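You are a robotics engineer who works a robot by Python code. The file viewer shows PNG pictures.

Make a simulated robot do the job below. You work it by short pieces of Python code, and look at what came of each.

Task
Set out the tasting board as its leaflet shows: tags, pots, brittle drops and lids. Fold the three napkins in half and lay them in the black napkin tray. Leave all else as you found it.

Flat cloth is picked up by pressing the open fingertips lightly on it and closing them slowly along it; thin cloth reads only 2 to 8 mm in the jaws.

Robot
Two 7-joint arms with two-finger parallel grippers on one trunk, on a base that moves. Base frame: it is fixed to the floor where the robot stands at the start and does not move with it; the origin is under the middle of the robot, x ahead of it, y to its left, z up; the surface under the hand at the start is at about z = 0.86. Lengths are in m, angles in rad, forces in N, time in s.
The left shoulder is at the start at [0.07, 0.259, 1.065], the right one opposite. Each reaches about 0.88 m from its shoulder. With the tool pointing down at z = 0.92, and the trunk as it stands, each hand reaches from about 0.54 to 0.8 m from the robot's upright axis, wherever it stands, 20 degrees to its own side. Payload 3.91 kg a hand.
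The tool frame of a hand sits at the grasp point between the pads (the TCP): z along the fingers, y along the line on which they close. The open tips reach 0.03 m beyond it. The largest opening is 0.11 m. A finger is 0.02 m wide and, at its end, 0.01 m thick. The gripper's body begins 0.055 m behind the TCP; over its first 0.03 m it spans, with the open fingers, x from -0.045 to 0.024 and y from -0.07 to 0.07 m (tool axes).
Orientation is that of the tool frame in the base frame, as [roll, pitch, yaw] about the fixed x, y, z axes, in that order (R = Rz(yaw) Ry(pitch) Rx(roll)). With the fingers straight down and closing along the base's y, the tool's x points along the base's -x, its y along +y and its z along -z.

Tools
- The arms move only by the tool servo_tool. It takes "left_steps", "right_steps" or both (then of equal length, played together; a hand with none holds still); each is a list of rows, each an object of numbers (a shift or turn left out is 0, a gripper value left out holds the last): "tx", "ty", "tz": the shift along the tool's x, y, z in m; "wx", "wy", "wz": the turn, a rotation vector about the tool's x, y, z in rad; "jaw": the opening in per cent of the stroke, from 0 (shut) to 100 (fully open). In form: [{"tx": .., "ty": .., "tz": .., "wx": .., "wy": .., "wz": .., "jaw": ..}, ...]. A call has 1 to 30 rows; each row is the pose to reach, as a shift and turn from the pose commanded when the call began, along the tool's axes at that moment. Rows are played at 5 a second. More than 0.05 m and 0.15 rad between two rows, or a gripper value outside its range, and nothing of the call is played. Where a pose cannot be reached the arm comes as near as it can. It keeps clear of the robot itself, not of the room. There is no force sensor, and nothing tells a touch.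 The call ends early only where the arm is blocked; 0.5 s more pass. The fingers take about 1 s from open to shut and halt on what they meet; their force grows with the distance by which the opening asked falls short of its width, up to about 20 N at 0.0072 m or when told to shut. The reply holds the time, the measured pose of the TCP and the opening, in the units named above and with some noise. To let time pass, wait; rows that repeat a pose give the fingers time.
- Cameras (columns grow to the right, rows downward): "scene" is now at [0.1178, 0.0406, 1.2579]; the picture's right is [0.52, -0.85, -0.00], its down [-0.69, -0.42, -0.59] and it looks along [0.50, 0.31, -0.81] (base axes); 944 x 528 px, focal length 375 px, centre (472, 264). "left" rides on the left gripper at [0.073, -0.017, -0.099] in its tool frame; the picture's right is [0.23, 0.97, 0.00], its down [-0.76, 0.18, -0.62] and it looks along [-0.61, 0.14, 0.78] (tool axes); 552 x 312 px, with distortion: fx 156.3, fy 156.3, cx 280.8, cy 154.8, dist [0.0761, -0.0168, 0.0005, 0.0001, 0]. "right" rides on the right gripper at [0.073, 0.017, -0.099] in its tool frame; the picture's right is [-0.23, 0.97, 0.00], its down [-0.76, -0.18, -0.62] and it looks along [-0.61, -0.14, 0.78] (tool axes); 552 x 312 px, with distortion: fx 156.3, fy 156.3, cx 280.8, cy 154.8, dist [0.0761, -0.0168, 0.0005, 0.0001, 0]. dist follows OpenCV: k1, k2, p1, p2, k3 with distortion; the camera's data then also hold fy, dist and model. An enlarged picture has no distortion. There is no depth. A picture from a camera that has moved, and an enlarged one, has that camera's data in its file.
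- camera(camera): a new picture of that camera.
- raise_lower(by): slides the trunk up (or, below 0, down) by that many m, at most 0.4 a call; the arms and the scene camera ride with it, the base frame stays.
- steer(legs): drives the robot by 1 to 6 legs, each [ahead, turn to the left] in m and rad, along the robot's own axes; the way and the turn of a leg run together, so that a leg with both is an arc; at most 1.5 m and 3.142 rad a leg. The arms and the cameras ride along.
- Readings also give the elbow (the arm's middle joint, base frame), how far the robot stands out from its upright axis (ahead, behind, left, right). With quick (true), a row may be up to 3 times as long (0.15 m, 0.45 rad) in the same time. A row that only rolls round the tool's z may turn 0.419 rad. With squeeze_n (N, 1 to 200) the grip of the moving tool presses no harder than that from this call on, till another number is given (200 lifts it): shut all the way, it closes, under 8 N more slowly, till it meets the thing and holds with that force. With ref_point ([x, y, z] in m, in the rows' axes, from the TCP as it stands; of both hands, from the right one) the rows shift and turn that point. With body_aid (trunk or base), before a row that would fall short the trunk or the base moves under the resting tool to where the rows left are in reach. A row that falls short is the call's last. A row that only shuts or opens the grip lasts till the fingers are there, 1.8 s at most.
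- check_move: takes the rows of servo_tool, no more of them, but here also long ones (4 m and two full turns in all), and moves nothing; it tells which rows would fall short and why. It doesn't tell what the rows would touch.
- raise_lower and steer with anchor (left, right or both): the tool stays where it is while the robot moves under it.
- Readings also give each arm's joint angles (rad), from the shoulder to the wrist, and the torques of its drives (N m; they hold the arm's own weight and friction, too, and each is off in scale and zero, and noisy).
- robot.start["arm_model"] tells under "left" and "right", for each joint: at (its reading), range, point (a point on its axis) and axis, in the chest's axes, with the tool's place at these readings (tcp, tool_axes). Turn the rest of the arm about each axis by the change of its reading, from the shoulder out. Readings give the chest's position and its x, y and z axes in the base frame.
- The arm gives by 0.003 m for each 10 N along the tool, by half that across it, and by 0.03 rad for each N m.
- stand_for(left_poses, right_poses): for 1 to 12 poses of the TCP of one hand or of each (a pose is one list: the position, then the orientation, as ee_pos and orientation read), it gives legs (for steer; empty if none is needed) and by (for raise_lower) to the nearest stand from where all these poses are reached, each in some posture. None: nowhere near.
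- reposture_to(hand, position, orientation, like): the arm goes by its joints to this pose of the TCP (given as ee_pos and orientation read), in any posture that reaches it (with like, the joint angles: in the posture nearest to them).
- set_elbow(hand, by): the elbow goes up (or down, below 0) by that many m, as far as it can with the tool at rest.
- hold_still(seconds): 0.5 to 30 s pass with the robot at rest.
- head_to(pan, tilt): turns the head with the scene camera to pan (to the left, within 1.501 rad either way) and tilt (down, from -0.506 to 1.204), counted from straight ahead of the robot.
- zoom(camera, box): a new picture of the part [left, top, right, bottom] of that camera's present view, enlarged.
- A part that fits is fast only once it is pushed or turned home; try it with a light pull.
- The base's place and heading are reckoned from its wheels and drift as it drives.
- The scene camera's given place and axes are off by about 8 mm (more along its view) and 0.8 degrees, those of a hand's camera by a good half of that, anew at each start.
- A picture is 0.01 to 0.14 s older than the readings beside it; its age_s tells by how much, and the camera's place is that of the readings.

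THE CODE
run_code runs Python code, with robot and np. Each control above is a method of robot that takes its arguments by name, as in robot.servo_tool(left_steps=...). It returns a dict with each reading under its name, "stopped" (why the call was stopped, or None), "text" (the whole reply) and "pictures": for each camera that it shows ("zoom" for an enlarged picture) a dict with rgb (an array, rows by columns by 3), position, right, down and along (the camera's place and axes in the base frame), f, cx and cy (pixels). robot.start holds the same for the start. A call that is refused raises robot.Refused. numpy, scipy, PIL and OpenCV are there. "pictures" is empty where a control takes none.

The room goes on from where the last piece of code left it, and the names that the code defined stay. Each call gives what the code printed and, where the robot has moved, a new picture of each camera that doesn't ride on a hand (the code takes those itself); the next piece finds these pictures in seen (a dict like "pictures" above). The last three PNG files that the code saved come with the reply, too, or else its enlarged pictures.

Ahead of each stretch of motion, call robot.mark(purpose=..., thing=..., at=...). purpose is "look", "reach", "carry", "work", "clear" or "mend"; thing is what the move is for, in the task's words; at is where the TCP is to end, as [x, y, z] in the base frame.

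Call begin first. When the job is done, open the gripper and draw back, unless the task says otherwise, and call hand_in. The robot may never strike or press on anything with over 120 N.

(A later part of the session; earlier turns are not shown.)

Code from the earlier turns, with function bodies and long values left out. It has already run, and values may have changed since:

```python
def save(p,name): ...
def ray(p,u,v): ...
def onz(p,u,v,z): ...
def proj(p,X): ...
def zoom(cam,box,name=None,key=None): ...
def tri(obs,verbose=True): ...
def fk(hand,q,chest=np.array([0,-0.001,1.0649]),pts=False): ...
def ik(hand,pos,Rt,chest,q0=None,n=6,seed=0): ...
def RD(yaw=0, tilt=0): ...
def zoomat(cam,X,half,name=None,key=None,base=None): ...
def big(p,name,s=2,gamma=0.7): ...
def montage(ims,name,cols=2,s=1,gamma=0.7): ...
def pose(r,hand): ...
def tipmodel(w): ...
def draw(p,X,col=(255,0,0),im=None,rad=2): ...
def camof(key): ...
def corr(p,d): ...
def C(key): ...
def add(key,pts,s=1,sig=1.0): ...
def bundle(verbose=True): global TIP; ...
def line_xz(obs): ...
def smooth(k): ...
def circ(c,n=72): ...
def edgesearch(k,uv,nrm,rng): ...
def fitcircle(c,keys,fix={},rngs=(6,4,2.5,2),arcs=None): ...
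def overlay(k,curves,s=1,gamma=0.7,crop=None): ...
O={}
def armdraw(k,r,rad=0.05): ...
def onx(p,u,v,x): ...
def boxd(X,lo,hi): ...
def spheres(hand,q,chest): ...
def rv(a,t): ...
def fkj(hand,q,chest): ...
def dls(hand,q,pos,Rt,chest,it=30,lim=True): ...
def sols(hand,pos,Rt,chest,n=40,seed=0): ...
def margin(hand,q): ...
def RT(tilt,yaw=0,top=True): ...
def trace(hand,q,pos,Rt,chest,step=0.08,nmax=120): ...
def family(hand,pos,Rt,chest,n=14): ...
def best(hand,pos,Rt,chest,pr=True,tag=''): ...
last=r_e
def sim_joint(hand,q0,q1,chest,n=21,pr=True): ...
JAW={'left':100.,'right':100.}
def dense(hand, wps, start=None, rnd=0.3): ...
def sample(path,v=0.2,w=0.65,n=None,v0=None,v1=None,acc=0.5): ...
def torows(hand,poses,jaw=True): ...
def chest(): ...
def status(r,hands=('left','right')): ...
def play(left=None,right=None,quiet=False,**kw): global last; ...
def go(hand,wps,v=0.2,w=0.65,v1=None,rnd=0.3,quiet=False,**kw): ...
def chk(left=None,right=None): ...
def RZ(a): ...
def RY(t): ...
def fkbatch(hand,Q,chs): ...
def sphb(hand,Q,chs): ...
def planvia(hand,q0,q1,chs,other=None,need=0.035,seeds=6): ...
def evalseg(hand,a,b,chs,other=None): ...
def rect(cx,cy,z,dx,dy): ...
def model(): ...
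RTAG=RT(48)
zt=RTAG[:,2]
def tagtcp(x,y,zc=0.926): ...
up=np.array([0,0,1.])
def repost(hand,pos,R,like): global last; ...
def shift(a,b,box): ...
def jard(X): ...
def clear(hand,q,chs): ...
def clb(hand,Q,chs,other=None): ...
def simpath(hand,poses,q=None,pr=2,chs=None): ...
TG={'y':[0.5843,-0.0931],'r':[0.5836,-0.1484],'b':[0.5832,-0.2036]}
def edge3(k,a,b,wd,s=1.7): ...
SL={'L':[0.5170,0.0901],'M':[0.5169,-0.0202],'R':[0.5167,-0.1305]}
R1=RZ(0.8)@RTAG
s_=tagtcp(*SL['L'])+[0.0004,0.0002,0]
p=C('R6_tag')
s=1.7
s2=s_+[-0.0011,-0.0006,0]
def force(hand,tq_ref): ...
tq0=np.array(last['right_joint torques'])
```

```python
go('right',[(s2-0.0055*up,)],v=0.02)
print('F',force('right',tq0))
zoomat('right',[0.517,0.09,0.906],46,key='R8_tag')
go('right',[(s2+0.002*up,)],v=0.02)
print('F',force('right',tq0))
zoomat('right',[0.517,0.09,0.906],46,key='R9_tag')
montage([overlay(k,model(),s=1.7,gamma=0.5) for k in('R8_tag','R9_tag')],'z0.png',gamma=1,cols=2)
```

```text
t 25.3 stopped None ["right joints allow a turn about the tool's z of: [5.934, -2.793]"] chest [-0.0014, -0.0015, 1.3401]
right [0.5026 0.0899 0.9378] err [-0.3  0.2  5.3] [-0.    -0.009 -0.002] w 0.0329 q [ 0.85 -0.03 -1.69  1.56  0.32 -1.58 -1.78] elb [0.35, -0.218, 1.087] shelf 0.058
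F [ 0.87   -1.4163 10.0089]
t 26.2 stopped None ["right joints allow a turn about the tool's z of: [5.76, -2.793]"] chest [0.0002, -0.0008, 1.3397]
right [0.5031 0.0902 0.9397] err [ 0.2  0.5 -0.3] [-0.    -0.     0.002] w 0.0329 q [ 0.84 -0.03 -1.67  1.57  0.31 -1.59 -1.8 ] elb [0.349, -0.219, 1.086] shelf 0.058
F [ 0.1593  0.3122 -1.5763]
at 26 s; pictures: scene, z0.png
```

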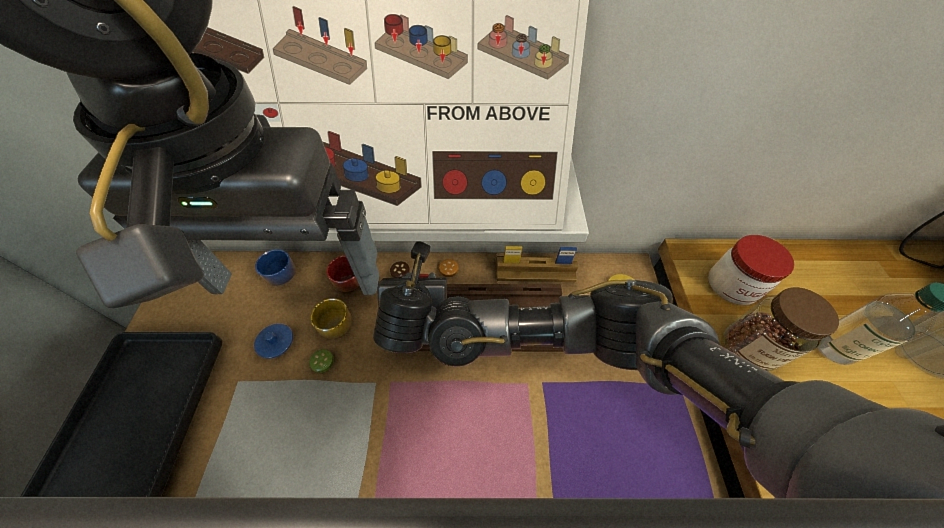

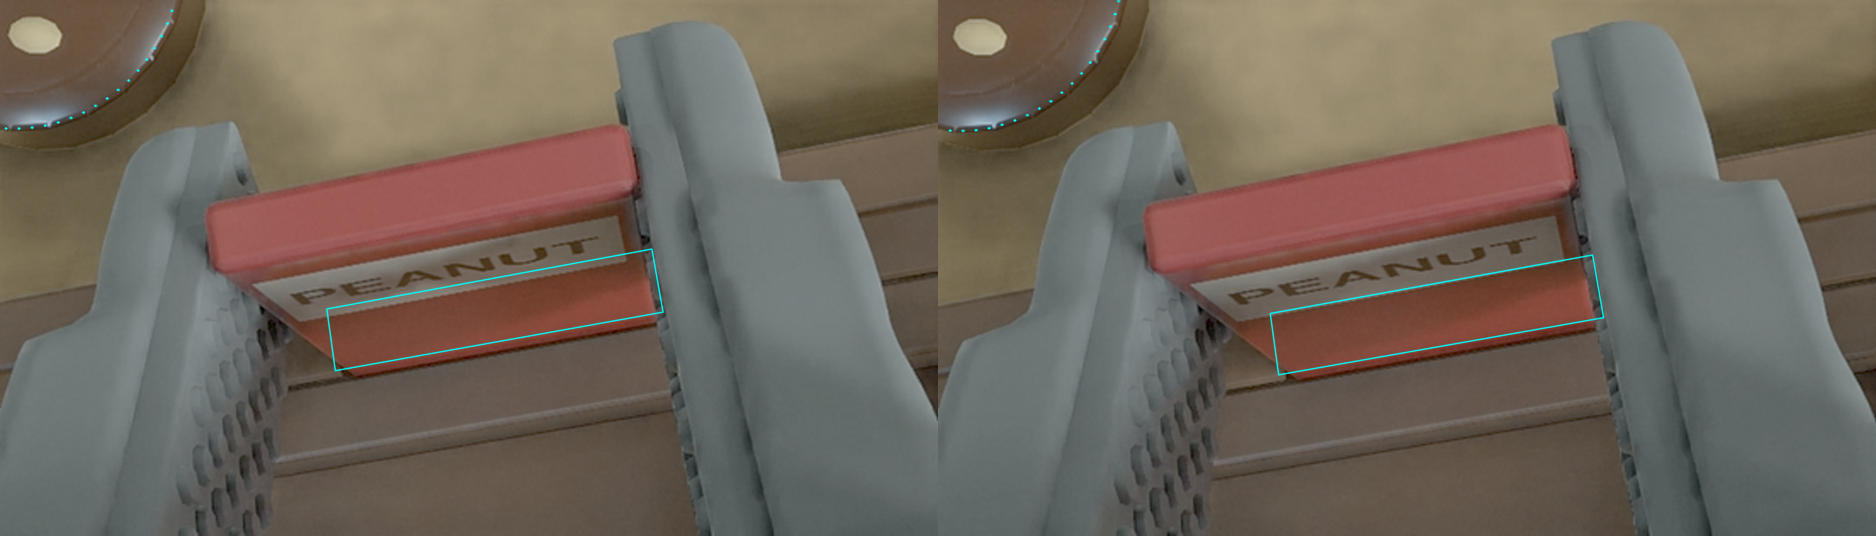

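```python
go('right',[(s2-0.001*up,)],v=0.02,quiet=True)
robot.mark(purpose="clear", thing="red tag", at=list(map(float,s2-0.035*zt)))
play(right=[(s2-0.0005*up,R1,40)],quiet=False)
gb=tagtcp(*TG['b']); sM=tagtcp(*SL['M'])+[-0.0007,-0.0004,0]
wps=[(s2-0.038*zt,),(gb-0.038*zt+[-0.015,0.04,0],RZ(-0.8)@RTAG),(gb-0.03*zt,)]
ps=sample(dense('right',wps),v=0.2); q,ok,mn=simpath('right',ps,pr=2); print(mn)
ps2=sample(dense('right',[(gb,),(gb+0.033*up,),(gb+0.034*up+[-0.045,0.02,0],),(sM+0.03*up,)],start=(gb-0.03*zt,RTAG,40))); print(simpath('right',ps2,q,pr=2))
```

```text
t 27.5 stopped None ["right joints allow a turn about the tool's z of: [5.934, -2.793]"] chest [0.0002, -0.0008, 1.3398]
right [0.5033 0.0903 0.9378] err [0.4 0.6 0.3] [-0.001 -0.     0.001] w 0.044 q [ 0.84 -0.03 -1.67  1.57  0.31 -1.58 -1.79] elb [0.349, -0.219, 1.086] shelf 0.058
0 [0.49 0.09 0.95] True [ 0.86 -0.03 -1.69  1.63  0.32 -1.65 -1.78] elb [ 0.35 -0.22  1.09] {'shelf': 0.053, 'wall': 0.111, 'jars': 0.179, 'table': 0.137, 'body': 0.19, 'm': 0.362}
2 [0.486 0.035 0.963] True [ 0.9   0.11 -1.72  1.81  0.34 -1.7  -1.76] elb [ 0.36 -0.27  1.1 ] {'shelf': 0.05, 'wall': 0.115, 'jars': 0.129, 'table': 0.151, 'body': 0.191, 'm': 0.31}
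4 [ 0.501 -0.037  0.963] True [ 0.9   0.3  -1.69  1.94  0.35 -1.64 -1.8 ] elb [ 0.36 -0.34  1.11] {'shelf': 0.05, 'wall': 0.101, 'jars': 0.067, 'table': 0.151, 'body': 0.195, 'm': 0.372}
6 [ 0.516 -0.11   0.963] True [ 0.84  0.49 -1.6   2.02  0.36 -1.53 -1.9 ] elb [ 0.33 -0.41  1.11] {'shelf': 0.043, 'wall': 0.086, 'jars': 0.024, 'table': 0.151, 'body': 0.199, 'm': 0.476}
8 [ 0.533 -0.176  0.962] True [ 0.58  0.6  -1.22  2.04  0.32 -1.39 -2.17] elb [ 0.26 -0.45  1.07] {'shelf': 0.041, 'wall': 0.068, 'jars': 0.03, 'table': 0.149, 'body': 0.209, 'm': 0.477}
10 [ 0.548 -0.204  0.958] True [ 0.38  0.56 -0.88  2.01  0.15 -1.31 -2.28] elb [ 0.21 -0.44  1.04] {'shelf': 0.052, 'wall': 0.053, 'jars': 0.048, 'table': 0.118, 'body': 0.218, 'm': 0.507}
{'shelf': 0.04, 'wall': 0.053, 'jars': 0.016, 'table': 0.118, 'body': 0.185, 'm': 0.297}
0 [ 0.561 -0.204  0.946] True [ 0.36  0.52 -0.81  1.94  0.09 -1.25 -2.3 ] elb [ 0.21 -0.43  1.03] {'shelf': 0.063, 'wall': 0.041, 'jars': 0.04, 'table': 0.11, 'body': 0.226, 'm': 0.572}
2 [ 0.537 -0.189  0.972] True [ 0.44  0.57 -0.97  2.06  0.17 -1.37 -2.23] elb [ 0.23 -0.44  1.05] {'shelf': 0.036, 'wall': 0.065, 'jars': 0.055, 'table': 0.128, 'body': 0.208, 'm': 0.454}
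4 [ 0.516 -0.121  0.97 ] True [ 0.8   0.52 -1.54  2.05  0.35 -1.52 -1.95] elb [ 0.32 -0.42  1.1 ] {'shelf': 0.036, 'wall': 0.085, 'jars': 0.02, 'table': 0.158, 'body': 0.197, 'm': 0.466}
6 [ 0.507 -0.053  0.969] True [ 0.88  0.35 -1.65  1.96  0.34 -1.62 -1.83] elb [ 0.35 -0.36  1.1 ] {'shelf': 0.042, 'wall': 0.095, 'jars': 0.054, 'table': 0.156, 'body': 0.195, 'm': 0.388}
8 [ 0.503 -0.021  0.968] True [ 0.89  0.26 -1.67  1.91  0.33 -1.65 -1.81] elb [ 0.36 -0.33  1.1 ] {'shelf': 0.045, 'wall': 0.099, 'jars': 0.079, 'table': 0.155, 'body': 0.195, 'm': 0.356}
(array([ 0.8886,  0.2599, -1.6665,  1.9101,  0.3328, -1.6512, -1.8101]), True, {'shelf': 0.033, 'wall': 0.033, 'jars': 0.018, 'table': 0.103, 'body': 0.195, 'm': 0.356})
at 28 s; pictures: scene
```

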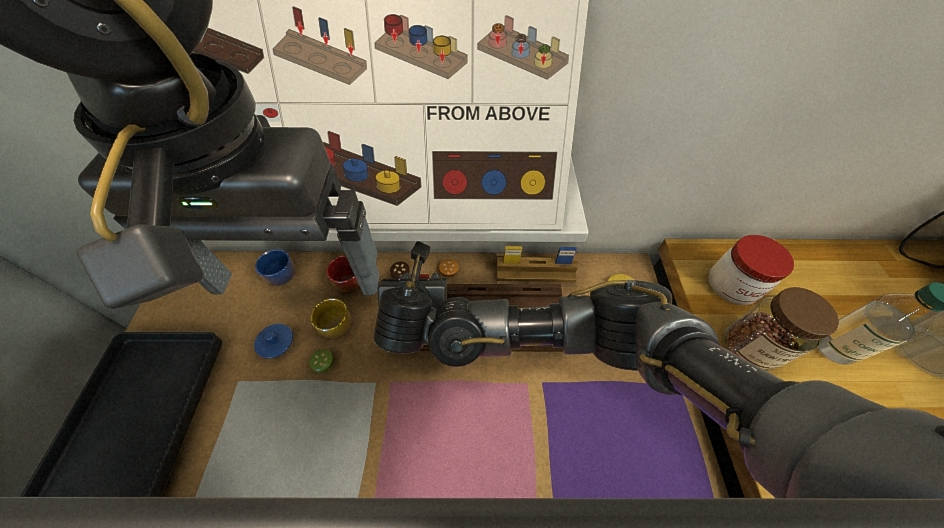

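```python
RG=RZ(-0.8)@RTAG
robot.mark(purpose="reach", thing="blue tag", at=list(map(float,gb)))
go('right',[(s2-0.04*zt,),(gb-0.038*zt+[-0.015,0.04,0],RG),(gb-0.03*zt,)],v=0.2,rnd=0.25)
zoomat('right',[0.58,-0.2036,0.93],46,key='R10_tag')
def model():
    return [circ(c) for c in O.values()]+[rect(*s,0.8905,0.0072,0.036) for s in SL.values()]+[rect(*s,0.94,0.0058,0.034) for s in TG.values()]
montage([overlay('R10_tag',model(),s=1.7,gamma=0.6)],'z0.png',gamma=1,cols=1)
```

```text
t 30.3 stopped None ["right joints allow a turn about the tool's z of: [2.443, -2.967]"] chest [0.0001, -0.0013, 1.3393]
right [ 0.5472 -0.204   0.9579] err [-0.3 -0.4 -0.2] [ 0.002 -0.003  0.001] w 0.044 q [ 0.38  0.55 -0.88  2.01  0.18 -1.31 -2.31] elb [0.212, -0.44, 1.036] shelf 0.053
at 30 s; pictures: scene, z0.png
```

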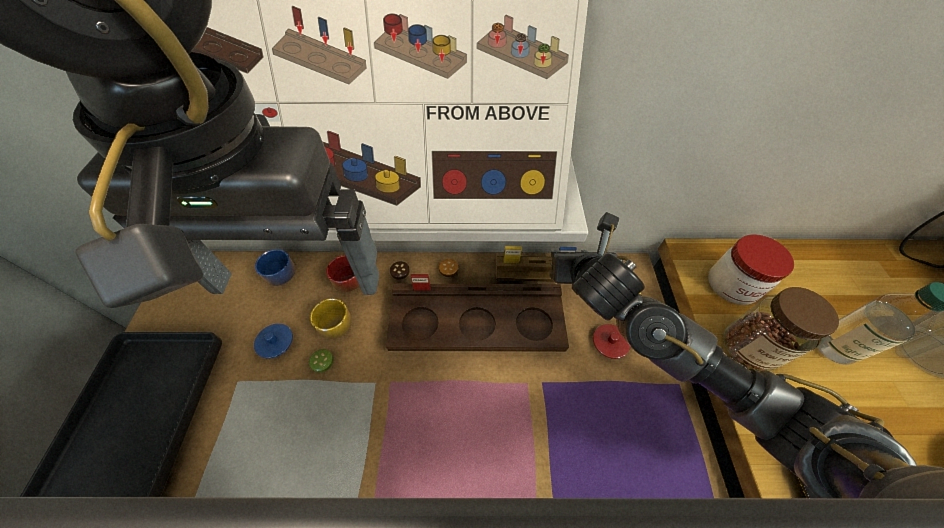

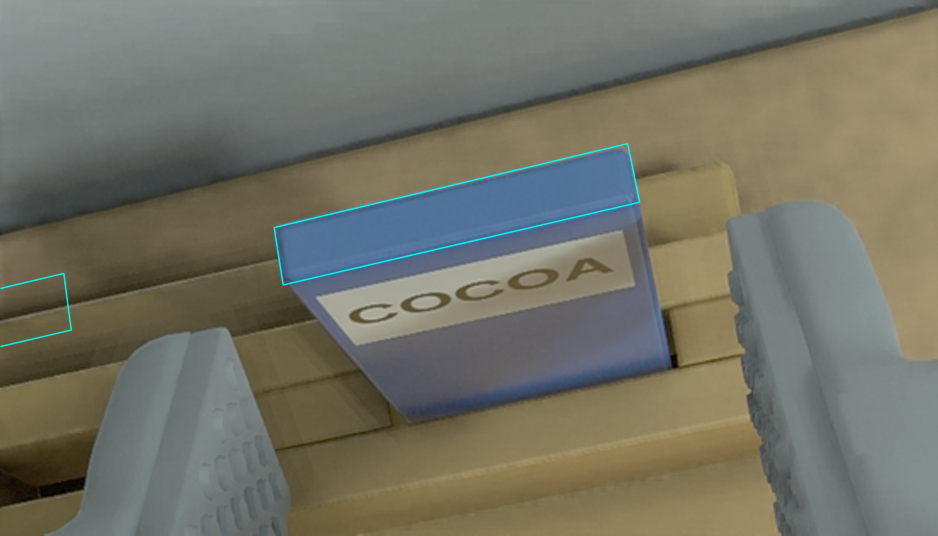

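```python
ps=sample(dense('right',[(gb,RG)]),v=0.08)+[(gb,RG,20)]
play(right=ps)
robot.mark(purpose="carry", thing="blue tag", at=list(map(float,sM)))
go('right',[(gb+0.036*up,),(gb+0.036*up+[-0.045,0.02,0],),(sM+0.035*up+[0,-0.04,0],RTAG),(sM+0.028*up,)],v=0.16,rnd=0.15)
zoomat('right',[0.517,-0.02,0.92],46,key='R11_tag')
montage([overlay('R11_tag',[],s=1.7,gamma=0.5)],'z0.png',gamma=1,cols=1)
```

```text
t 31.8 stopped None ["right joints allow a turn about the tool's z of: [2.094, -2.793]"] chest [0.0002, -0.0009, 1.34]
right [ 0.5704 -0.2041  0.9378] err [ 0.6 -0.5 -0.2] [ 0.001 -0.001 -0.002] w 0.0333 q [ 0.37  0.5  -0.82  1.89  0.14 -1.23 -2.33] elb [0.213, -0.423, 1.028] shelf 0.070
t 34.0 stopped None ["right joints allow a turn about the tool's z of: [5.411, -2.094]"] chest [0.0003, -0.0009, 1.3397]
right [ 0.503  -0.02    0.9665] err [0.2 0.6 0.5] [ 0.001 -0.003 -0.001] w 0.0333 q [ 0.86  0.26 -1.6   1.91  0.16 -1.64 -1.7 ] elb [0.352, -0.33, 1.096] shelf 0.046
at 34 s; pictures: scene, z0.png
```

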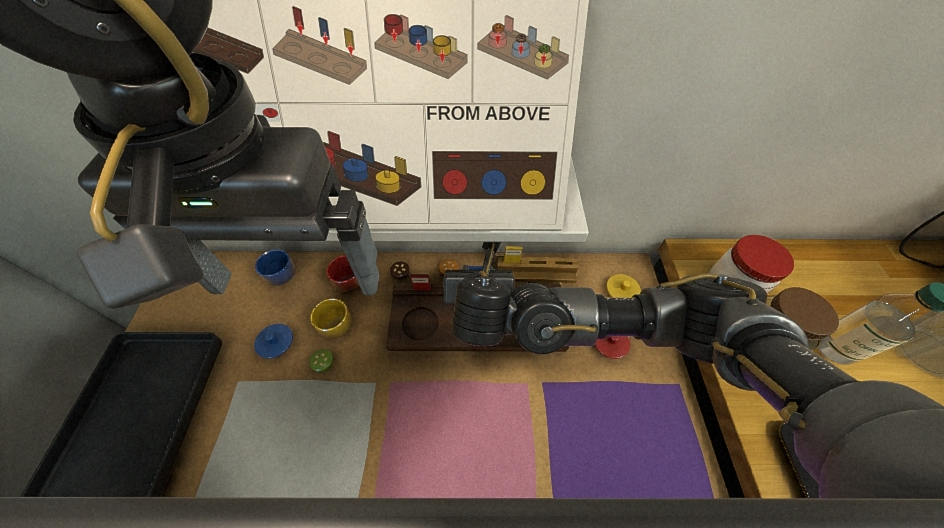

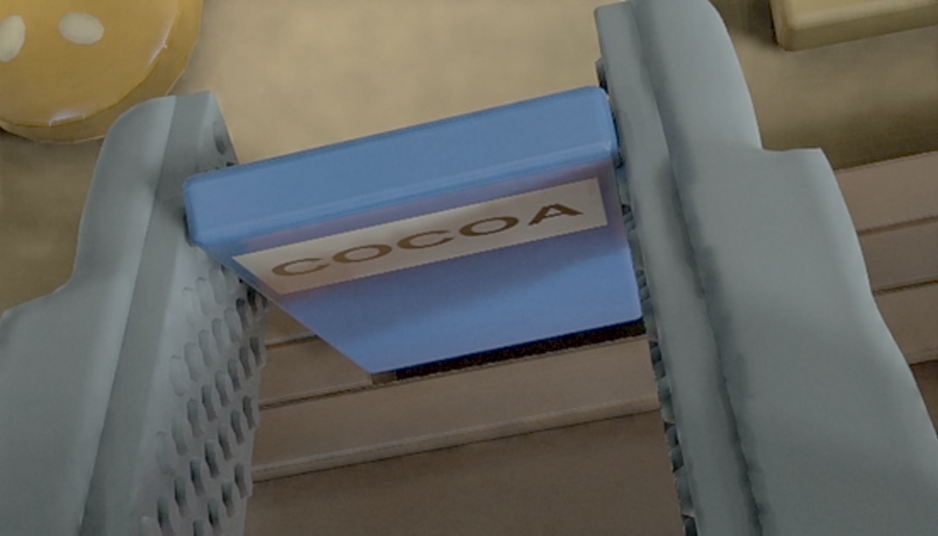

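```python
def tagoff(k,slotL,slotR,botL,botR,zb,s=1.7):
    p=C(k); a=onz(p,slotL[0]/s,slotL[1]/s,0.8905); b=onz(p,slotR[0]/s,slotR[1]/s,0.8905); A=onz(p,botL[0]/s,botL[1]/s,zb); B=onz(p,botR[0]/s,botR[1]/s,zb)
    print('slot',a,b,'tag',A,B)
    dx=(a[0]+b[0])/2+0.0010-(A[0]+B[0])/2; dy=a[1]-0.018-(A[1]+B[1])/2
    dyaw=np.degrees((A[0]-B[0])/(A[1]-B[1])-(a[0]-b[0])/(a[1]-b[1])); print('dx dy',dx,dy,'yaw',dyaw); return np.array([dx,dy,0]),dyaw
d,dyaw=tagoff('R11_tag',(372,386),(645,336),(369,374),(643,318),0.8945)
```

```text
slot [ 0.5127 -0.0025  0.8905] [ 0.5126 -0.0372  0.8905] tag [ 0.5135 -0.003   0.8945] [ 0.5141 -0.0374  0.8945]
dx dy -0.00020926690807798742 -0.00027492186415352046 yaw -1.1134279452027014
at 34 s; pictures: none, as the robot has not moved
```

```python
def seat_tag(sT,R,d,dyaw,name):
    Rn=RZ(dyaw)@R; c=sT+0.018*R[:,2]+d; sN=c-0.018*Rn[:,2]
    tq0=np.array(last['right_joint torques'])
    robot.mark(purpose="carry", thing=name, at=list(map(float,sN)))
    go('right',[(sN+0.026*up,Rn),(sN+0.016*up,),(sN-0.0025*up,)],v=0.04,v1=0.015,rnd=0)
    print('F',force('right',tq0)); return sN,Rn
sM2,RM=seat_tag(sM,RTAG,d,dyaw*0.9,'blue tag')
assert abs(last['right_ee_pos'][2]-0.9379)<0.0012
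robot.mark(purpose="clear", thing="blue tag", at=list(map(float,sM2-0.04*zt)))
play(right=[(sM2-0.0005*up,RM,JAW['right']),(sM2,RM,40)],quiet=True)
gy=tagtcp(*TG['y'])
robot.mark(purpose="reach", thing="yellow tag", at=list(map(float,gy)))
wps=[(sM2-0.042*zt,),(np.array([0.478,-0.07,0.972]),),(np.array([0.51,-0.093,0.975]),RZ(-0.4)@RTAG),(gy-0.03*zt,)]
ps=sample(dense('right',wps,rnd=0.3),v=0.16); print(simpath('right',ps,pr=0))
for p_,R_,j in ps: print(np.round(p_,3),np.round(p_+0.03*zt-0.01*R_[:,0],3))
```

```text
t 35.3 stopped None ["right joints allow a turn about the tool's z of: [5.411, -2.443]"] chest [-0.0005, -0.001, 1.3398]
right [ 0.5032 -0.0206  0.9372] err [0.6 0.  1.7] [ 0.002 -0.003 -0.001] w 0.0333 q [ 0.87  0.26 -1.67  1.84  0.16 -1.59 -1.62] elb [0.354, -0.327, 1.096] shelf 0.064
F [1.1398 0.0821 3.0512]
(array([ 0.7392,  0.4215, -1.3824,  1.8946,  0.2029, -1.4661, -1.9396]), True, {'shelf': 0.034, 'wall': 0.053, 'jars': 0.027, 'table': 0.137, 'body': 0.178, 'm': 0.28})
[ 0.489 -0.021  0.95 ] [ 0.505 -0.021  0.922]
[ 0.473 -0.03   0.967] [ 0.488 -0.03   0.94 ]
[ 0.477 -0.059  0.971] [ 0.492 -0.059  0.943]
[ 0.494 -0.082  0.974] [ 0.51  -0.082  0.946]
[ 0.52  -0.093  0.971] [ 0.535 -0.093  0.943]
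[ 0.539 -0.093  0.962] [ 0.554 -0.093  0.935]
[ 0.549 -0.093  0.958] [ 0.564 -0.093  0.931]
at 36 s; pictures: scene
```

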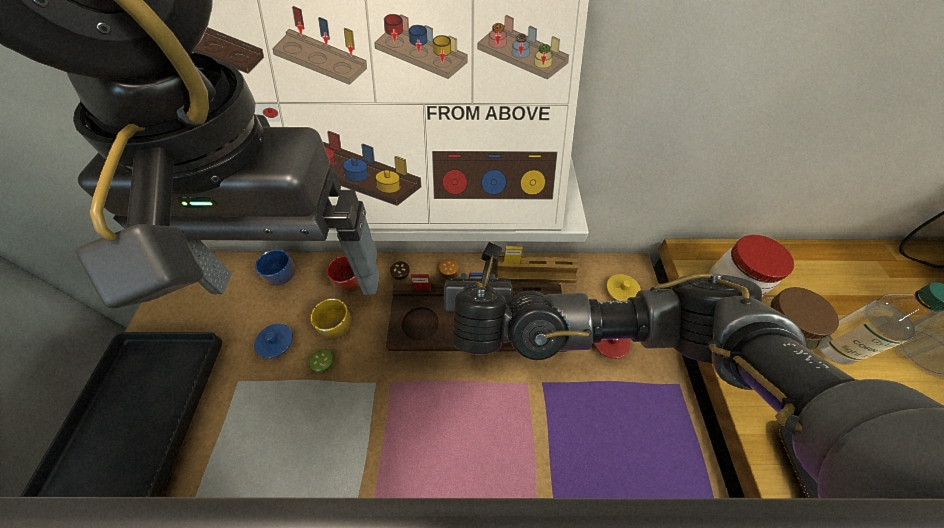

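```python
wps=[(sM2-0.048*zt,),(np.array([0.478,-0.075,0.972]),),(np.array([0.515,-0.093,0.972]),RZ(-0.4)@RTAG),(gy-0.03*zt,)]
ps=sample(dense('right',wps,rnd=0.2),v=0.13); play(right=ps)
zoomat('right',[0.58,-0.093,0.93],46,key='R12_tag')
montage([overlay('R12_tag',model(),s=1.7,gamma=0.6)],'z0.png',gamma=1,cols=1)
```

```text
t 38.0 stopped None ["right joints allow a turn about the tool's z of: [4.538, -3.491]"] chest [0.0003, -0.0005, 1.3395]
right [ 0.5494 -0.0927  0.9577] err [ 0.8  0.4 -0.4] [ 0.002 -0.    -0.   ] w 0.044 q [ 0.74  0.42 -1.38  1.89  0.21 -1.46 -1.95] elb [0.315, -0.388, 1.078] shelf 0.038
at 38 s; pictures: scene, z0.png
```

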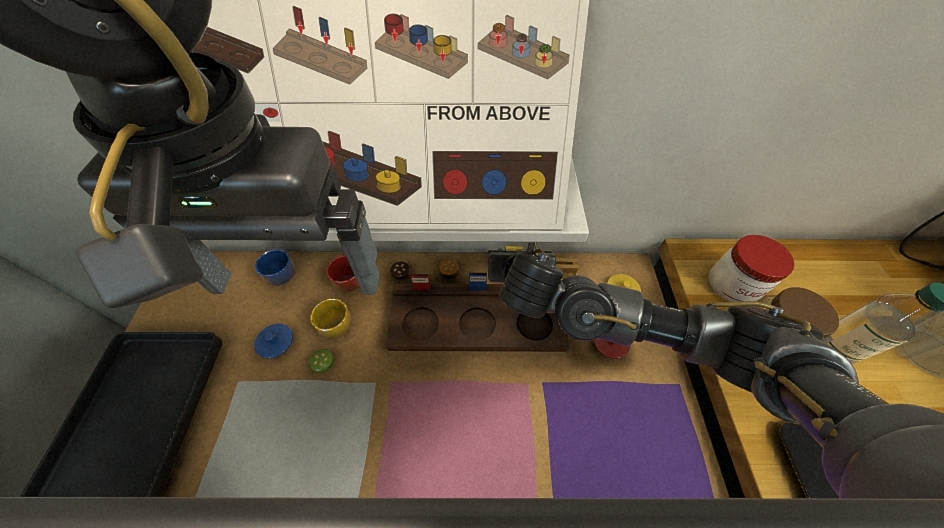

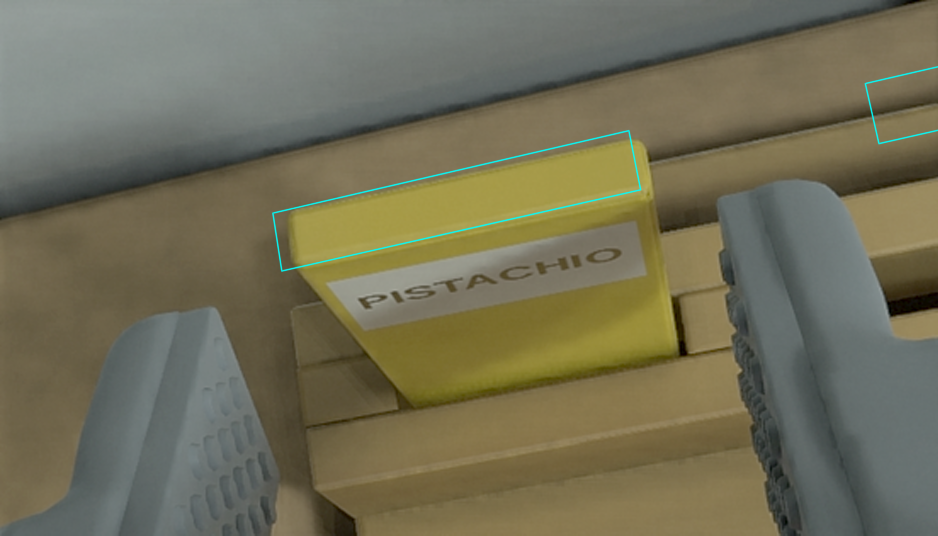

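```python
zoomat('right',[0.58,-0.093,0.93],46,key='R12_tag')
p=C('R12_tag'); print(p['position'])
montage([overlay('R12_tag',model(),s=1.7,gamma=0.6)],'z0.png',gamma=1,cols=1)
print([onz(p,u/1.7,v/1.7,0.9395) for u,v in((289,238),(651,170),(463,176),(472,232))])
```

```text
[ 0.5257 -0.1091  1.0792]
[array([ 0.5846, -0.0771,  0.9395]), array([ 0.5832, -0.1114,  0.9395]), array([ 0.5868, -0.0944,  0.9395]), array([ 0.5812, -0.0943,  0.9395])]
at 38 s; pictures: z0.png
```

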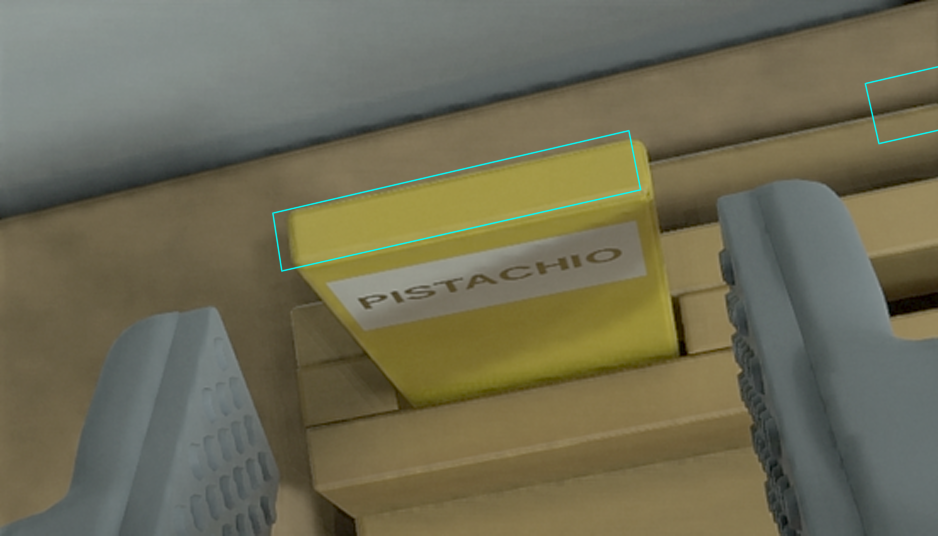

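```python
gy=tagtcp(0.5840,-0.0939); RG=RZ(-0.4)@RTAG
sR=tagtcp(*SL['R'])+[-0.0008,-0.0005,0]
play(right=sample(dense('right',[(gy,RG)]),v=0.08)+[(gy,RG,20)])
robot.mark(purpose="carry", thing="yellow tag", at=list(map(float,sR)))
wps=[(gy+0.036*up,),(sR+0.036*up+[0.01,0.004,0],RTAG),(sR+0.028*up,)]
ps=sample(dense('right',wps,rnd=0.15),v=0.12); print(simpath('right',ps,pr=0)); play(right=ps)
zoomat('right',[0.517,-0.1305,0.92],46,key='R13_tag')
montage([overlay('R13_tag',[],s=1.7,gamma=0.5)],'z0.png',gamma=1,cols=1)
```

```text
t 39.7 stopped None ["right joints allow a turn about the tool's z of: [2.967, -3.316]"] chest [0.0002, -0.0009, 1.3395]
right [ 0.5705 -0.0939  0.9383] err [-0.1  0.   0.3] [ 0.004 -0.    -0.001] w 0.0329 q [ 0.71  0.4  -1.33  1.79  0.18 -1.37 -1.96] elb [0.31, -0.38, 1.071] shelf 0.057
(array([ 0.8201,  0.5651, -1.5519,  2.0903,  0.1614, -1.5246, -1.7479]), True, {'shelf': 0.022, 'wall': 0.031, 'jars': 0.017, 'table': 0.143, 'body': 0.193, 'm': 0.423})
t 41.4 stopped None ["right joints allow a turn about the tool's z of: [5.411, -2.094]"] chest [0.0003, -0.0011, 1.3407]
right [ 0.5031 -0.1311  0.9658] err [ 0.6 -0.1 -0.2] [-0.004 -0.002  0.001] w 0.0329 q [ 0.83  0.56 -1.56  2.09  0.15 -1.52 -1.74] elb [0.3169, -0.437, 1.113] shelf 0.047
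at 41 s; pictures: scene, z0.png
```

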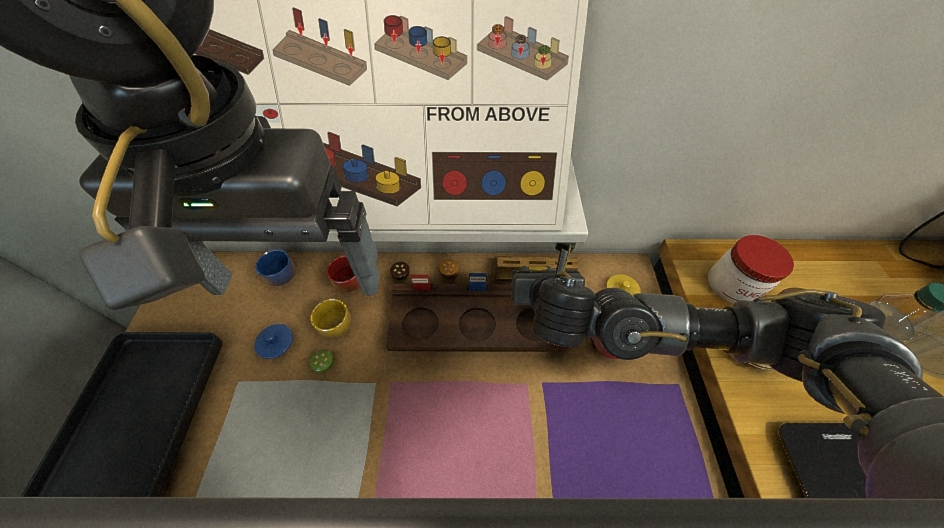

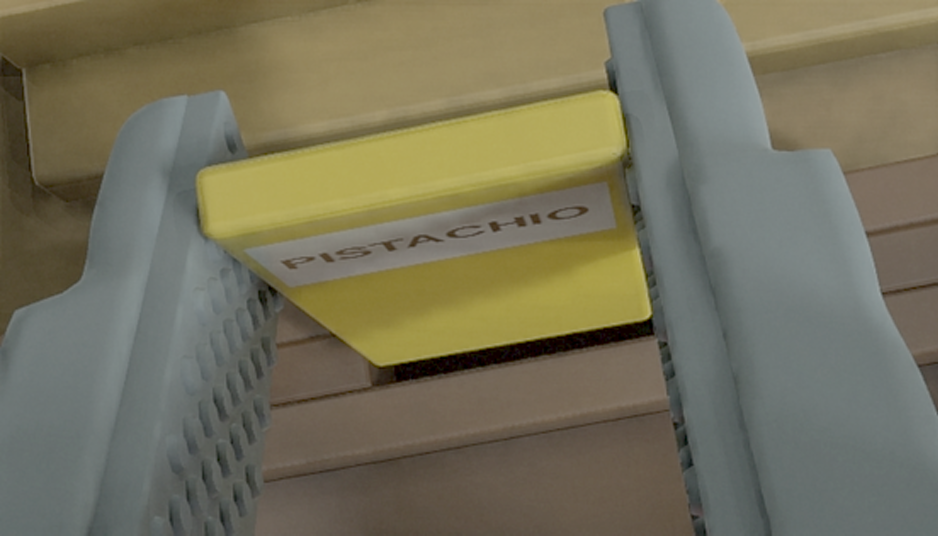

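```python
d,dyaw=tagoff('R13_tag',(371,387),(654,336),(379,367),(651,319),0.8942)
sR2,RR_=seat_tag(sR,RTAG,d,dyaw*0.9,'yellow tag')
assert abs(last['right_ee_pos'][2]-0.9379)<0.0014
robot.mark(purpose="clear", thing="yellow tag", at=list(map(float,sR2-0.04*zt)))
play(right=[(sR2-0.0005*up,RR_,JAW['right']),(sR2,RR_,40)],quiet=True)
# plan the lids for the right hand
for yaw in(0,25,45,65):
  for t in (28,):
    R=RT(t,yaw); z_=R[:,2]
    print('yaw',yaw,'tilt',t)
    for n,X in(('rlid',[0.4154,-0.2771,0.877]),('ylid',[0.533,-0.327,0.877]),('wL',[0.4446,0.09,0.93]),('wR',[0.4446,-0.13,0.93])):
        pos=np.array(X)-0.03*z_
        F=family('right',pos,R,chest()); G=[]
        for q in F:
            c=clear('right',q,chest()); 
            if min(c['shelf'],c['jars'],c['wall'])>0.012: G.append((q,c))
        if not G: print('  ',n,'none',len(F)); continue
        q,c=max(G,key=lambda a:margin('right',a[0])); print('  ',n,len(G),len(F),np.round(q,2),{k:round(v,3) for k,v in c.items()})
```

```text
slot [ 0.5126 -0.1127  0.8905] [ 0.5124 -0.1485  0.8905] tag [ 0.5143 -0.1147  0.8942] [ 0.5139 -0.1485  0.8942]
dx dy -0.0005790588486661585 0.0009478300125619621 yaw 0.29615375273653266
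t 42.7 stopped None ["right joints allow a turn about the tool's z of: [5.76, -2.793]"] chest [-0.0011, -0.001, 1.3408]
right [ 0.5024 -0.1301  0.938 ] err [0.5 0.  2.5] [-0.002 -0.007 -0.005] w 0.0329 q [ 0.91  0.55 -1.73  2.02  0.14 -1.47 -1.58] elb [0.335, -0.432, 1.13] shelf 0.070
F [-1.0959 -0.8652  6.0509]
yaw 0 tilt 28
   rlid 19 27 [-0.11  0.31 -0.44  2.23  0.95 -1.55  2.72] {'shelf': 0.144, 'wall': 0.184, 'jars': 0.013, 'table': 0.055, 'body': 0.162}
   ylid 73 80 [ 1.08  0.91 -1.61  1.87 -0.82 -0.75 -0.91] {'shelf': 0.154, 'wall': 0.066, 'jars': 0.021, 'table': 0.12, 'body': 0.303}
   wL 43 43 [ 0.53 -0.1  -1.2   1.74  0.01 -1.85 -1.95] {'shelf': 0.04, 'wall': 0.154, 'jars': 0.183, 'table': 0.104, 'body': 0.164}
   wR 48 48 [ 0.2   0.27 -0.73  2.21  0.01 -1.81 -2.38] {'shelf': 0.04, 'wall': 0.154, 'jars': 0.033, 'table': 0.062, 'body': 0.15}
yaw 25 tilt 28
   rlid 59 59 [ 0.28  0.9  -0.67  2.18 -1.1  -0.85 -1.47] {'shelf': 0.17, 'wall': 0.177, 'jars': 0.044, 'table': 0.12, 'body': 0.227}
   ylid none 90
   wL 38 38 [ 0.37 -0.08 -1.    1.84  0.01 -1.69 -2.55] {'shelf': 0.032, 'wall': 0.148, 'jars': 0.164, 'table': 0.077, 'body': 0.159}
   wR 35 35 [ 0.23  0.3  -0.85  2.22  0.92 -1.76  2.75] {'shelf': 0.035, 'wall': 0.148, 'jars': 0.028, 'table': 0.066, 'body': 0.144}
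yaw 45 tilt 28
   rlid 57 57 [ 0.34  0.98 -0.72  2.1  -1.02 -0.58 -1.84] {'shelf': 0.168, 'wall': 0.163, 'jars': 0.035, 'table': 0.12, 'body': 0.257}
   ylid none 85
   wL 33 60 [ 0.4  -0.14 -1.11  1.79  1.15 -1.7   2.4 ] {'shelf': 0.017, 'wall': 0.134, 'jars': 0.188, 'table': 0.083, 'body': 0.148}
   wR 54 54 [ 1.06  0.67 -1.47  2.17 -1.12 -0.72 -1.14] {'shelf': 0.028, 'wall': 0.134, 'jars': 0.084, 'table': 0.173, 'body': 0.204}
yaw 65 tilt 28
   rlid 39 39 [ 0.59  1.05 -1.02  2.   -0.95 -0.32 -2.13] {'shelf': 0.164, 'wall': 0.15, 'jars': 0.027, 'table': 0.12, 'body': 0.289}
   ylid none 61
   wL none 55
   wR 31 31 [ 1.09  0.72 -1.47  2.09 -1.01 -0.47 -1.6 ] {'shelf': 0.04, 'wall': 0.121, 'jars': 0.095, 'table': 0.173, 'body': 0.234}
at 44 s; pictures: scene
```

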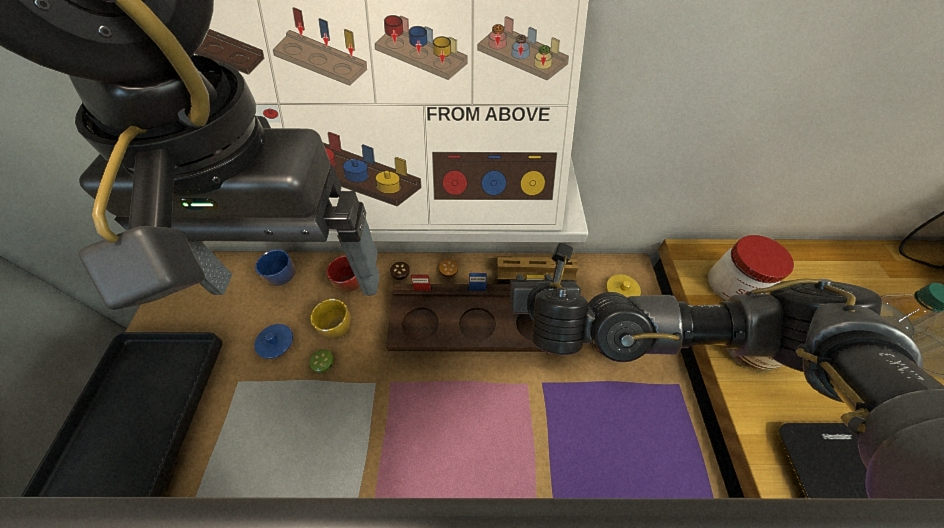

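```python
RL=RT(30,0); zl=RL[:,2]
def tipat(X,R): return np.array(X,float)-0.03*R[:,2]
park=tipat([0.533,-0.327,0.93],RL)
wps=[(sR2-0.045*zt,),(np.array([0.48,-0.22,0.975]),RT(40)),(park,RL,35)]
ps=sample(dense('right',wps,rnd=0.25),v=0.18); q,ok,mn=simpath('right',ps,pr=1); print(mn)
gl=tipat([0.533,-0.327,0.877],RL); tR=tipat([0.4446,-0.13,0.92],RL); gr=tipat([0.4154,-0.277,0.877],RL); tL=tipat([0.4446,0.09,0.92],RL)
ps2=sample(dense('right',[(gl,),(gl+0.055*up,),(tR+0.015*up,),(tR,),(tR+0.03*up,),(gr+0.06*up,),(gr,),(gr+0.06*up,),(tR+[-0.06,0,0.03],),(tL+[-0.02,0,0.02],),(tL,)],start=(park,RL,35),rnd=0.1)); print(simpath('right',ps2,q,pr=2))
```

```text
0 [ 0.489 -0.13   0.95 ] True [ 0.92  0.56 -1.74  2.09  0.14 -1.52 -1.57] elb [ 0.34 -0.44  1.13] {'shelf': 0.066, 'wall': 0.113, 'jars': 0.034, 'table': 0.137, 'body': 0.193, 'm': 0.427}
1 [ 0.47  -0.139  0.969] True [ 0.9   0.6  -1.7   2.19  0.14 -1.58 -1.61] elb [ 0.33 -0.45  1.13] {'shelf': 0.049, 'wall': 0.132, 'jars': 0.032, 'table': 0.157, 'body': 0.172, 'm': 0.326}
2 [ 0.474 -0.172  0.971] True [ 0.68  0.67 -1.44  2.21  0.35 -1.53 -2.03] elb [ 0.27 -0.47  1.1 ] {'shelf': 0.053, 'wall': 0.129, 'jars': 0.025, 'table': 0.165, 'body': 0.173, 'm': 0.301}
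3 [ 0.478 -0.205  0.974] True [ 0.38  0.61 -1.07  2.22  0.65 -1.53 -2.63] elb [ 0.21 -0.46  1.04] {'shelf': 0.052, 'wall': 0.125, 'jars': 0.054, 'table': 0.124, 'body': 0.168, 'm': 0.292}
4 [ 0.486 -0.238  0.972] True [ 0.06  0.26 -0.36  2.2   0.3  -1.54 -3.  ] elb [ 0.12 -0.35  0.97] {'shelf': 0.063, 'wall': 0.118, 'jars': 0.026, 'table': 0.054, 'body': 0.17, 'm': 0.0}
5 [ 0.497 -0.269  0.966] True [ 0.1  -0.22  0.35  2.15 -0.56 -1.59 -2.99] elb [ 0.14 -0.19  0.97] {'shelf': 0.083, 'wall': 0.105, 'jars': 0.081, 'table': 0.054, 'body': 0.158, 'm': 0.016}
6 [ 0.507 -0.297  0.961] True [ 0.26 -0.34  0.67  2.08 -0.88 -1.65 -3.  ] elb [ 0.19 -0.15  1.  ] {'shelf': 0.107, 'wall': 0.088, 'jars': 0.052, 'table': 0.076, 'body': 0.156, 'm': 0.0}
7 [ 0.514 -0.317  0.958] True [ 0.37 -0.36  0.83  2.02 -1.04 -1.7  -2.99] elb [ 0.22 -0.15  1.01] {'shelf': 0.125, 'wall': 0.077, 'jars': 0.032, 'table': 0.091, 'body': 0.16, 'm': 0.015}
8 [ 0.518 -0.327  0.956] True [ 0.39 -0.34  0.86  1.99 -1.05 -1.71 -3.  ] elb [ 0.23 -0.16  1.01] {'shelf': 0.135, 'wall': 0.071, 'jars': 0.022, 'table': 0.092, 'body': 0.163, 'm': 0.0}
{'shelf': 0.049, 'wall': 0.071, 'jars': 0.022, 'table': 0.054, 'body': 0.156, 'm': 0.0}
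0 [ 0.518 -0.327  0.937] True [ 0.34 -0.29  0.79  1.94 -1.07 -1.64 -2.9 ] elb [ 0.21 -0.17  1.  ] {'shelf': 0.141, 'wall': 0.071, 'jars': 0.021, 'table': 0.08, 'body': 0.17, 'm': 0.102}
2 [ 0.518 -0.327  0.95 ] True [ 0.42 -0.35  0.91  1.96 -1.18 -1.7  -2.92] elb [ 0.23 -0.16  1.02] {'shelf': 0.137, 'wall': 0.071, 'jars': 0.021, 'table': 0.096, 'body': 0.165, 'm': 0.054}
4 [ 0.489 -0.262  0.959] True [ 0.24 -0.4   0.64  2.12 -1.05 -1.72 -2.83] elb [ 0.18 -0.13  1.  ] {'shelf': 0.074, 'wall': 0.101, 'jars': 0.087, 'table': 0.081, 'body': 0.149, 'm': 0.003}
6 [ 0.457 -0.191  0.96 ] True [ 0.1  -0.4   0.37  2.19 -1.19 -1.76 -2.47] elb [ 0.13 -0.13  0.99] {'shelf': 0.034, 'wall': 0.133, 'jars': 0.158, 'table': 0.072, 'body': 0.137, 'm': 0.005}
8 [ 0.43  -0.13   0.949] True [ 0.02 -0.34  0.12  2.17 -1.37 -1.81 -2.05] elb [ 0.11 -0.14  0.98] {'shelf': 0.052, 'wall': 0.16, 'jars': 0.21, 'table': 0.064, 'body': 0.136, 'm': 0.061}
10 [ 0.42  -0.177  0.972] True [-0.02 -0.4   0.26  2.32 -1.05 -1.79 -2.54] elb [ 0.09 -0.12  0.99] {'shelf': 0.052, 'wall': 0.169, 'jars': 0.173, 'table': 0.069, 'body': 0.117, 'm': 0.0}
12 [ 0.405 -0.253  0.965] False [-0.06 -0.4   0.42  2.36 -0.71 -1.69 -3.  ] elb [ 0.08 -0.12  0.99] {'shelf': 0.095, 'wall': 0.18, 'jars': 0.108, 'table': 0.066, 'body': 0.12, 'm': 0.0}
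14 [ 0.4   -0.277  0.908] False [-0.08 -0.4   0.61  2.23 -0.85 -1.5  -3.  ] elb [ 0.07 -0.13  0.98] {'shelf': 0.144, 'wall': 0.186, 'jars': 0.075, 'table': 0.065, 'body': 0.147, 'm': 0.0}
16 [ 0.396 -0.256  0.965] False [-0.09 -0.4   0.41  2.37 -0.7  -1.68 -3.  ] elb [ 0.07 -0.12  0.99] {'shelf': 0.101, 'wall': 0.188, 'jars': 0.108, 'table': 0.066, 'body': 0.119, 'm': 0.0}
18 [ 0.38  -0.18   0.972] True [-0.15 -0.39  0.22  2.43 -0.95 -1.76 -2.62] elb [ 0.05 -0.12  0.99] {'shelf': 0.062, 'wall': 0.209, 'jars': 0.169, 'table': 0.067, 'body': 0.099, 'm': 0.014}
20 [ 0.374 -0.104  0.975] True [-0.12 -0.39 -0.02  2.35 -1.27 -1.91 -2.11] elb [ 0.06 -0.12  0.99] {'shelf': 0.047, 'wall': 0.215, 'jars': 0.243, 'table': 0.07, 'body': 0.1, 'm': 0.01}
22 [ 0.388 -0.027  0.971] True [ 0.04 -0.22 -0.45  2.14 -1.11 -2.01 -1.75] elb [ 0.11 -0.16  0.98] {'shelf': 0.046, 'wall': 0.201, 'jars': 0.2, 'table': 0.056, 'body': 0.124, 'm': 0.0}
24 [0.402 0.049 0.968] True [ 0.26 -0.17 -0.79  1.91 -0.86 -1.98 -1.57] elb [ 0.19 -0.17  0.99] {'shelf': 0.048, 'wall': 0.187, 'jars': 0.194, 'table': 0.07, 'body': 0.139, 'm': 0.026}
26 [0.421 0.09  0.954] True [ 0.38 -0.21 -0.88  1.72 -0.86 -1.9  -1.43] elb [ 0.22 -0.16  1.01] {'shelf': 0.042, 'wall': 0.168, 'jars': 0.213, 'table': 0.089, 'body': 0.156, 'm': 0.111}
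27 [0.43  0.09  0.946] True [ 0.41 -0.2  -0.89  1.68 -0.86 -1.86 -1.41] elb [ 0.23 -0.16  1.01] {'shelf': 0.04, 'wall': 0.16, 'jars': 0.21, 'table': 0.092, 'body': 0.159, 'm': 0.151}
(array([ 0.4061, -0.1979, -0.8921,  1.6788, -0.8626, -1.8562, -1.4103]), False, {'shelf': 0.034, 'wall': 0.071, 'jars': 0.021, 'table': 0.056, 'body': 0.094, 'm': 0.0})
at 44 s; pictures: none, as the robot has not moved
```

```python
def options(hand,q0,poses,follow=None,other=None,top=5,cap=0.04):
    out=[]
    for tag,pos,R in poses:
        for q in family(hand,pos,R,chest())[::2]:
            if margin(hand,q)<0.1: continue
            c,dev,sink,L=evalseg(hand,q0,q,chest(),other); sc=min(min(c.values()),cap)*5-0.3*dev-0.02*np.linalg.norm(q-q0)+0.1*min(margin(hand,q),0.3)-2*max(sink,0)
            out.append([sc,tag,pos,R,q,c,dev,sink])
    out.sort(key=lambda a:-a[0]); out=out[:14]
    if follow:
        for o in out:
            qe,ok,mn=simpath(hand,follow(o[2],o[3]),o[4],pr=0); m=mn.pop('m'); o[0]+=min(min(mn.values()),cap)*5+0.1*min(m,0.3)-(0 if ok else 1); o.append((ok,mn,m,np.round(qe,2)))
        out.sort(key=lambda a:-a[0])
    for o in out[:top]: print(round(o[0],3),o[1],np.round(o[4],2),'elb',np.round(fkj(hand,o[4],chest())[3][3],2),*o[5:])
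    return out
qb,ok,mn=simpath('right',sample(dense('right',[(sR2-0.045*zt,)])),pr=0)
def fol(pos,R):
    gl=tipat([0.533,-0.327,0.877],R); R2=RT(28,15); tR=tipat([0.4446,-0.13,0.92],R2)
    return sample(dense('right',[(gl,),(gl+0.055*up,),(tR+0.015*up,R2),(tR,)],start=(pos,R,35),rnd=0.1))
out=options('right',qb,[((t,y),tipat([0.533,-0.327,0.925],RT(t,y)),RT(t,y)) for t in(28,) for y in(-20,-10,0,10)],fol,top=8)
```

```text
-0.118 (28, -20) [ 0.17  0.24 -0.16  2.    0.2  -1.7  -2.8 ] elb [ 0.16 -0.35  0.98] {'shelf': -0.04, 'wall': 0.037, 'jars': 0.021, 'table': 0.063, 'body': 0.172} 0.094 0.0 (True, {'shelf': 0.03, 'wall': 0.068, 'jars': 0.026, 'table': 0.044, 'body': 0.141}, 0.041, array([ 0.02,  0.11, -0.46,  2.2 ,  0.04, -1.7 , -2.96]))
-0.119 (28, -20) [ 0.18  0.28 -0.23  1.99  0.32 -1.7  -2.86] elb [ 0.17 -0.36  0.99] {'shelf': -0.036, 'wall': 0.04, 'jars': 0.021, 'table': 0.067, 'body': 0.172} 0.087 0.0 (True, {'shelf': 0.03, 'wall': 0.068, 'jars': 0.023, 'table': 0.047, 'body': 0.142}, 0.018, array([ 0.06,  0.17, -0.54,  2.2 ,  0.17, -1.7 , -2.98]))
-0.133 (28, -20) [ 0.17  0.21 -0.1   2.    0.07 -1.7  -2.74] elb [ 0.16 -0.34  0.98] {'shelf': -0.044, 'wall': 0.034, 'jars': 0.022, 'table': 0.06, 'body': 0.172} 0.101 0.0 (True, {'shelf': 0.03, 'wall': 0.068, 'jars': 0.026, 'table': 0.042, 'body': 0.14}, 0.061, array([-0.  ,  0.05, -0.38,  2.2 , -0.09, -1.7 , -2.93]))
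-0.155 (28, -20) [ 0.16  0.17 -0.04  2.   -0.06 -1.7  -2.68] elb [ 0.16 -0.32  0.98] {'shelf': -0.049, 'wall': 0.03, 'jars': 0.023, 'table': 0.058, 'body': 0.172} 0.108 0.0 (True, {'shelf': 0.03, 'wall': 0.068, 'jars': 0.026, 'table': 0.042, 'body': 0.138}, 0.081, array([-0.02, -0.01, -0.29,  2.2 , -0.22, -1.7 , -2.9 ]))
-0.186 (28, -20) [ 0.16  0.13  0.02  2.   -0.19 -1.7  -2.62] elb [ 0.16 -0.31  0.98] {'shelf': -0.055, 'wall': 0.027, 'jars': 0.024, 'table': 0.056, 'body': 0.172} 0.117 0.0 (True, {'shelf': 0.03, 'wall': 0.068, 'jars': 0.026, 'table': 0.043, 'body': 0.137}, 0.102, array([-0.04, -0.08, -0.21,  2.2 , -0.36, -1.7 , -2.87]))
-0.208 (28, -20) [ 0.17  0.1   0.09  1.99 -0.32 -1.7  -2.56] elb [ 0.16 -0.3   0.97] {'shelf': -0.059, 'wall': 0.022, 'jars': 0.025, 'table': 0.055, 'body': 0.172} 0.125 0.0 (True, {'shelf': 0.03, 'wall': 0.068, 'jars': 0.026, 'table': 0.046, 'body': 0.135}, 0.122, array([-0.05, -0.14, -0.12,  2.2 , -0.5 , -1.71, -2.84]))
-1.098 (28, -10) [ 0.32  0.42 -0.58  1.94  1.32 -1.77  2.64] elb [ 0.21 -0.4   1.01] {'shelf': -0.023, 'wall': 0.01, 'jars': 0.018, 'table': 0.095, 'body': 0.172} 0.072 0.0 (False, {'shelf': 0.03, 'wall': 0.069, 'jars': 0.023, 'table': 0.069, 'body': 0.155}, 0.0, array([ 0.64,  0.45, -1.53,  2.16,  1.47, -1.76,  3.  ]))
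-1.114 (28, -10) [ 0.29  0.38 -0.5   1.95  1.2  -1.75  2.68] elb [ 0.2  -0.39  1.01] {'shelf': -0.028, 'wall': 0.008, 'jars': 0.019, 'table': 0.087, 'body': 0.172} 0.077 0.0 (False, {'shelf': 0.03, 'wall': 0.069, 'jars': 0.023, 'table': 0.064, 'body': 0.155}, 0.0, array([ 0.64,  0.45, -1.53,  2.16,  1.47, -1.76,  3.  ]))
at 44 s; pictures: none, as the robot has not moved
```

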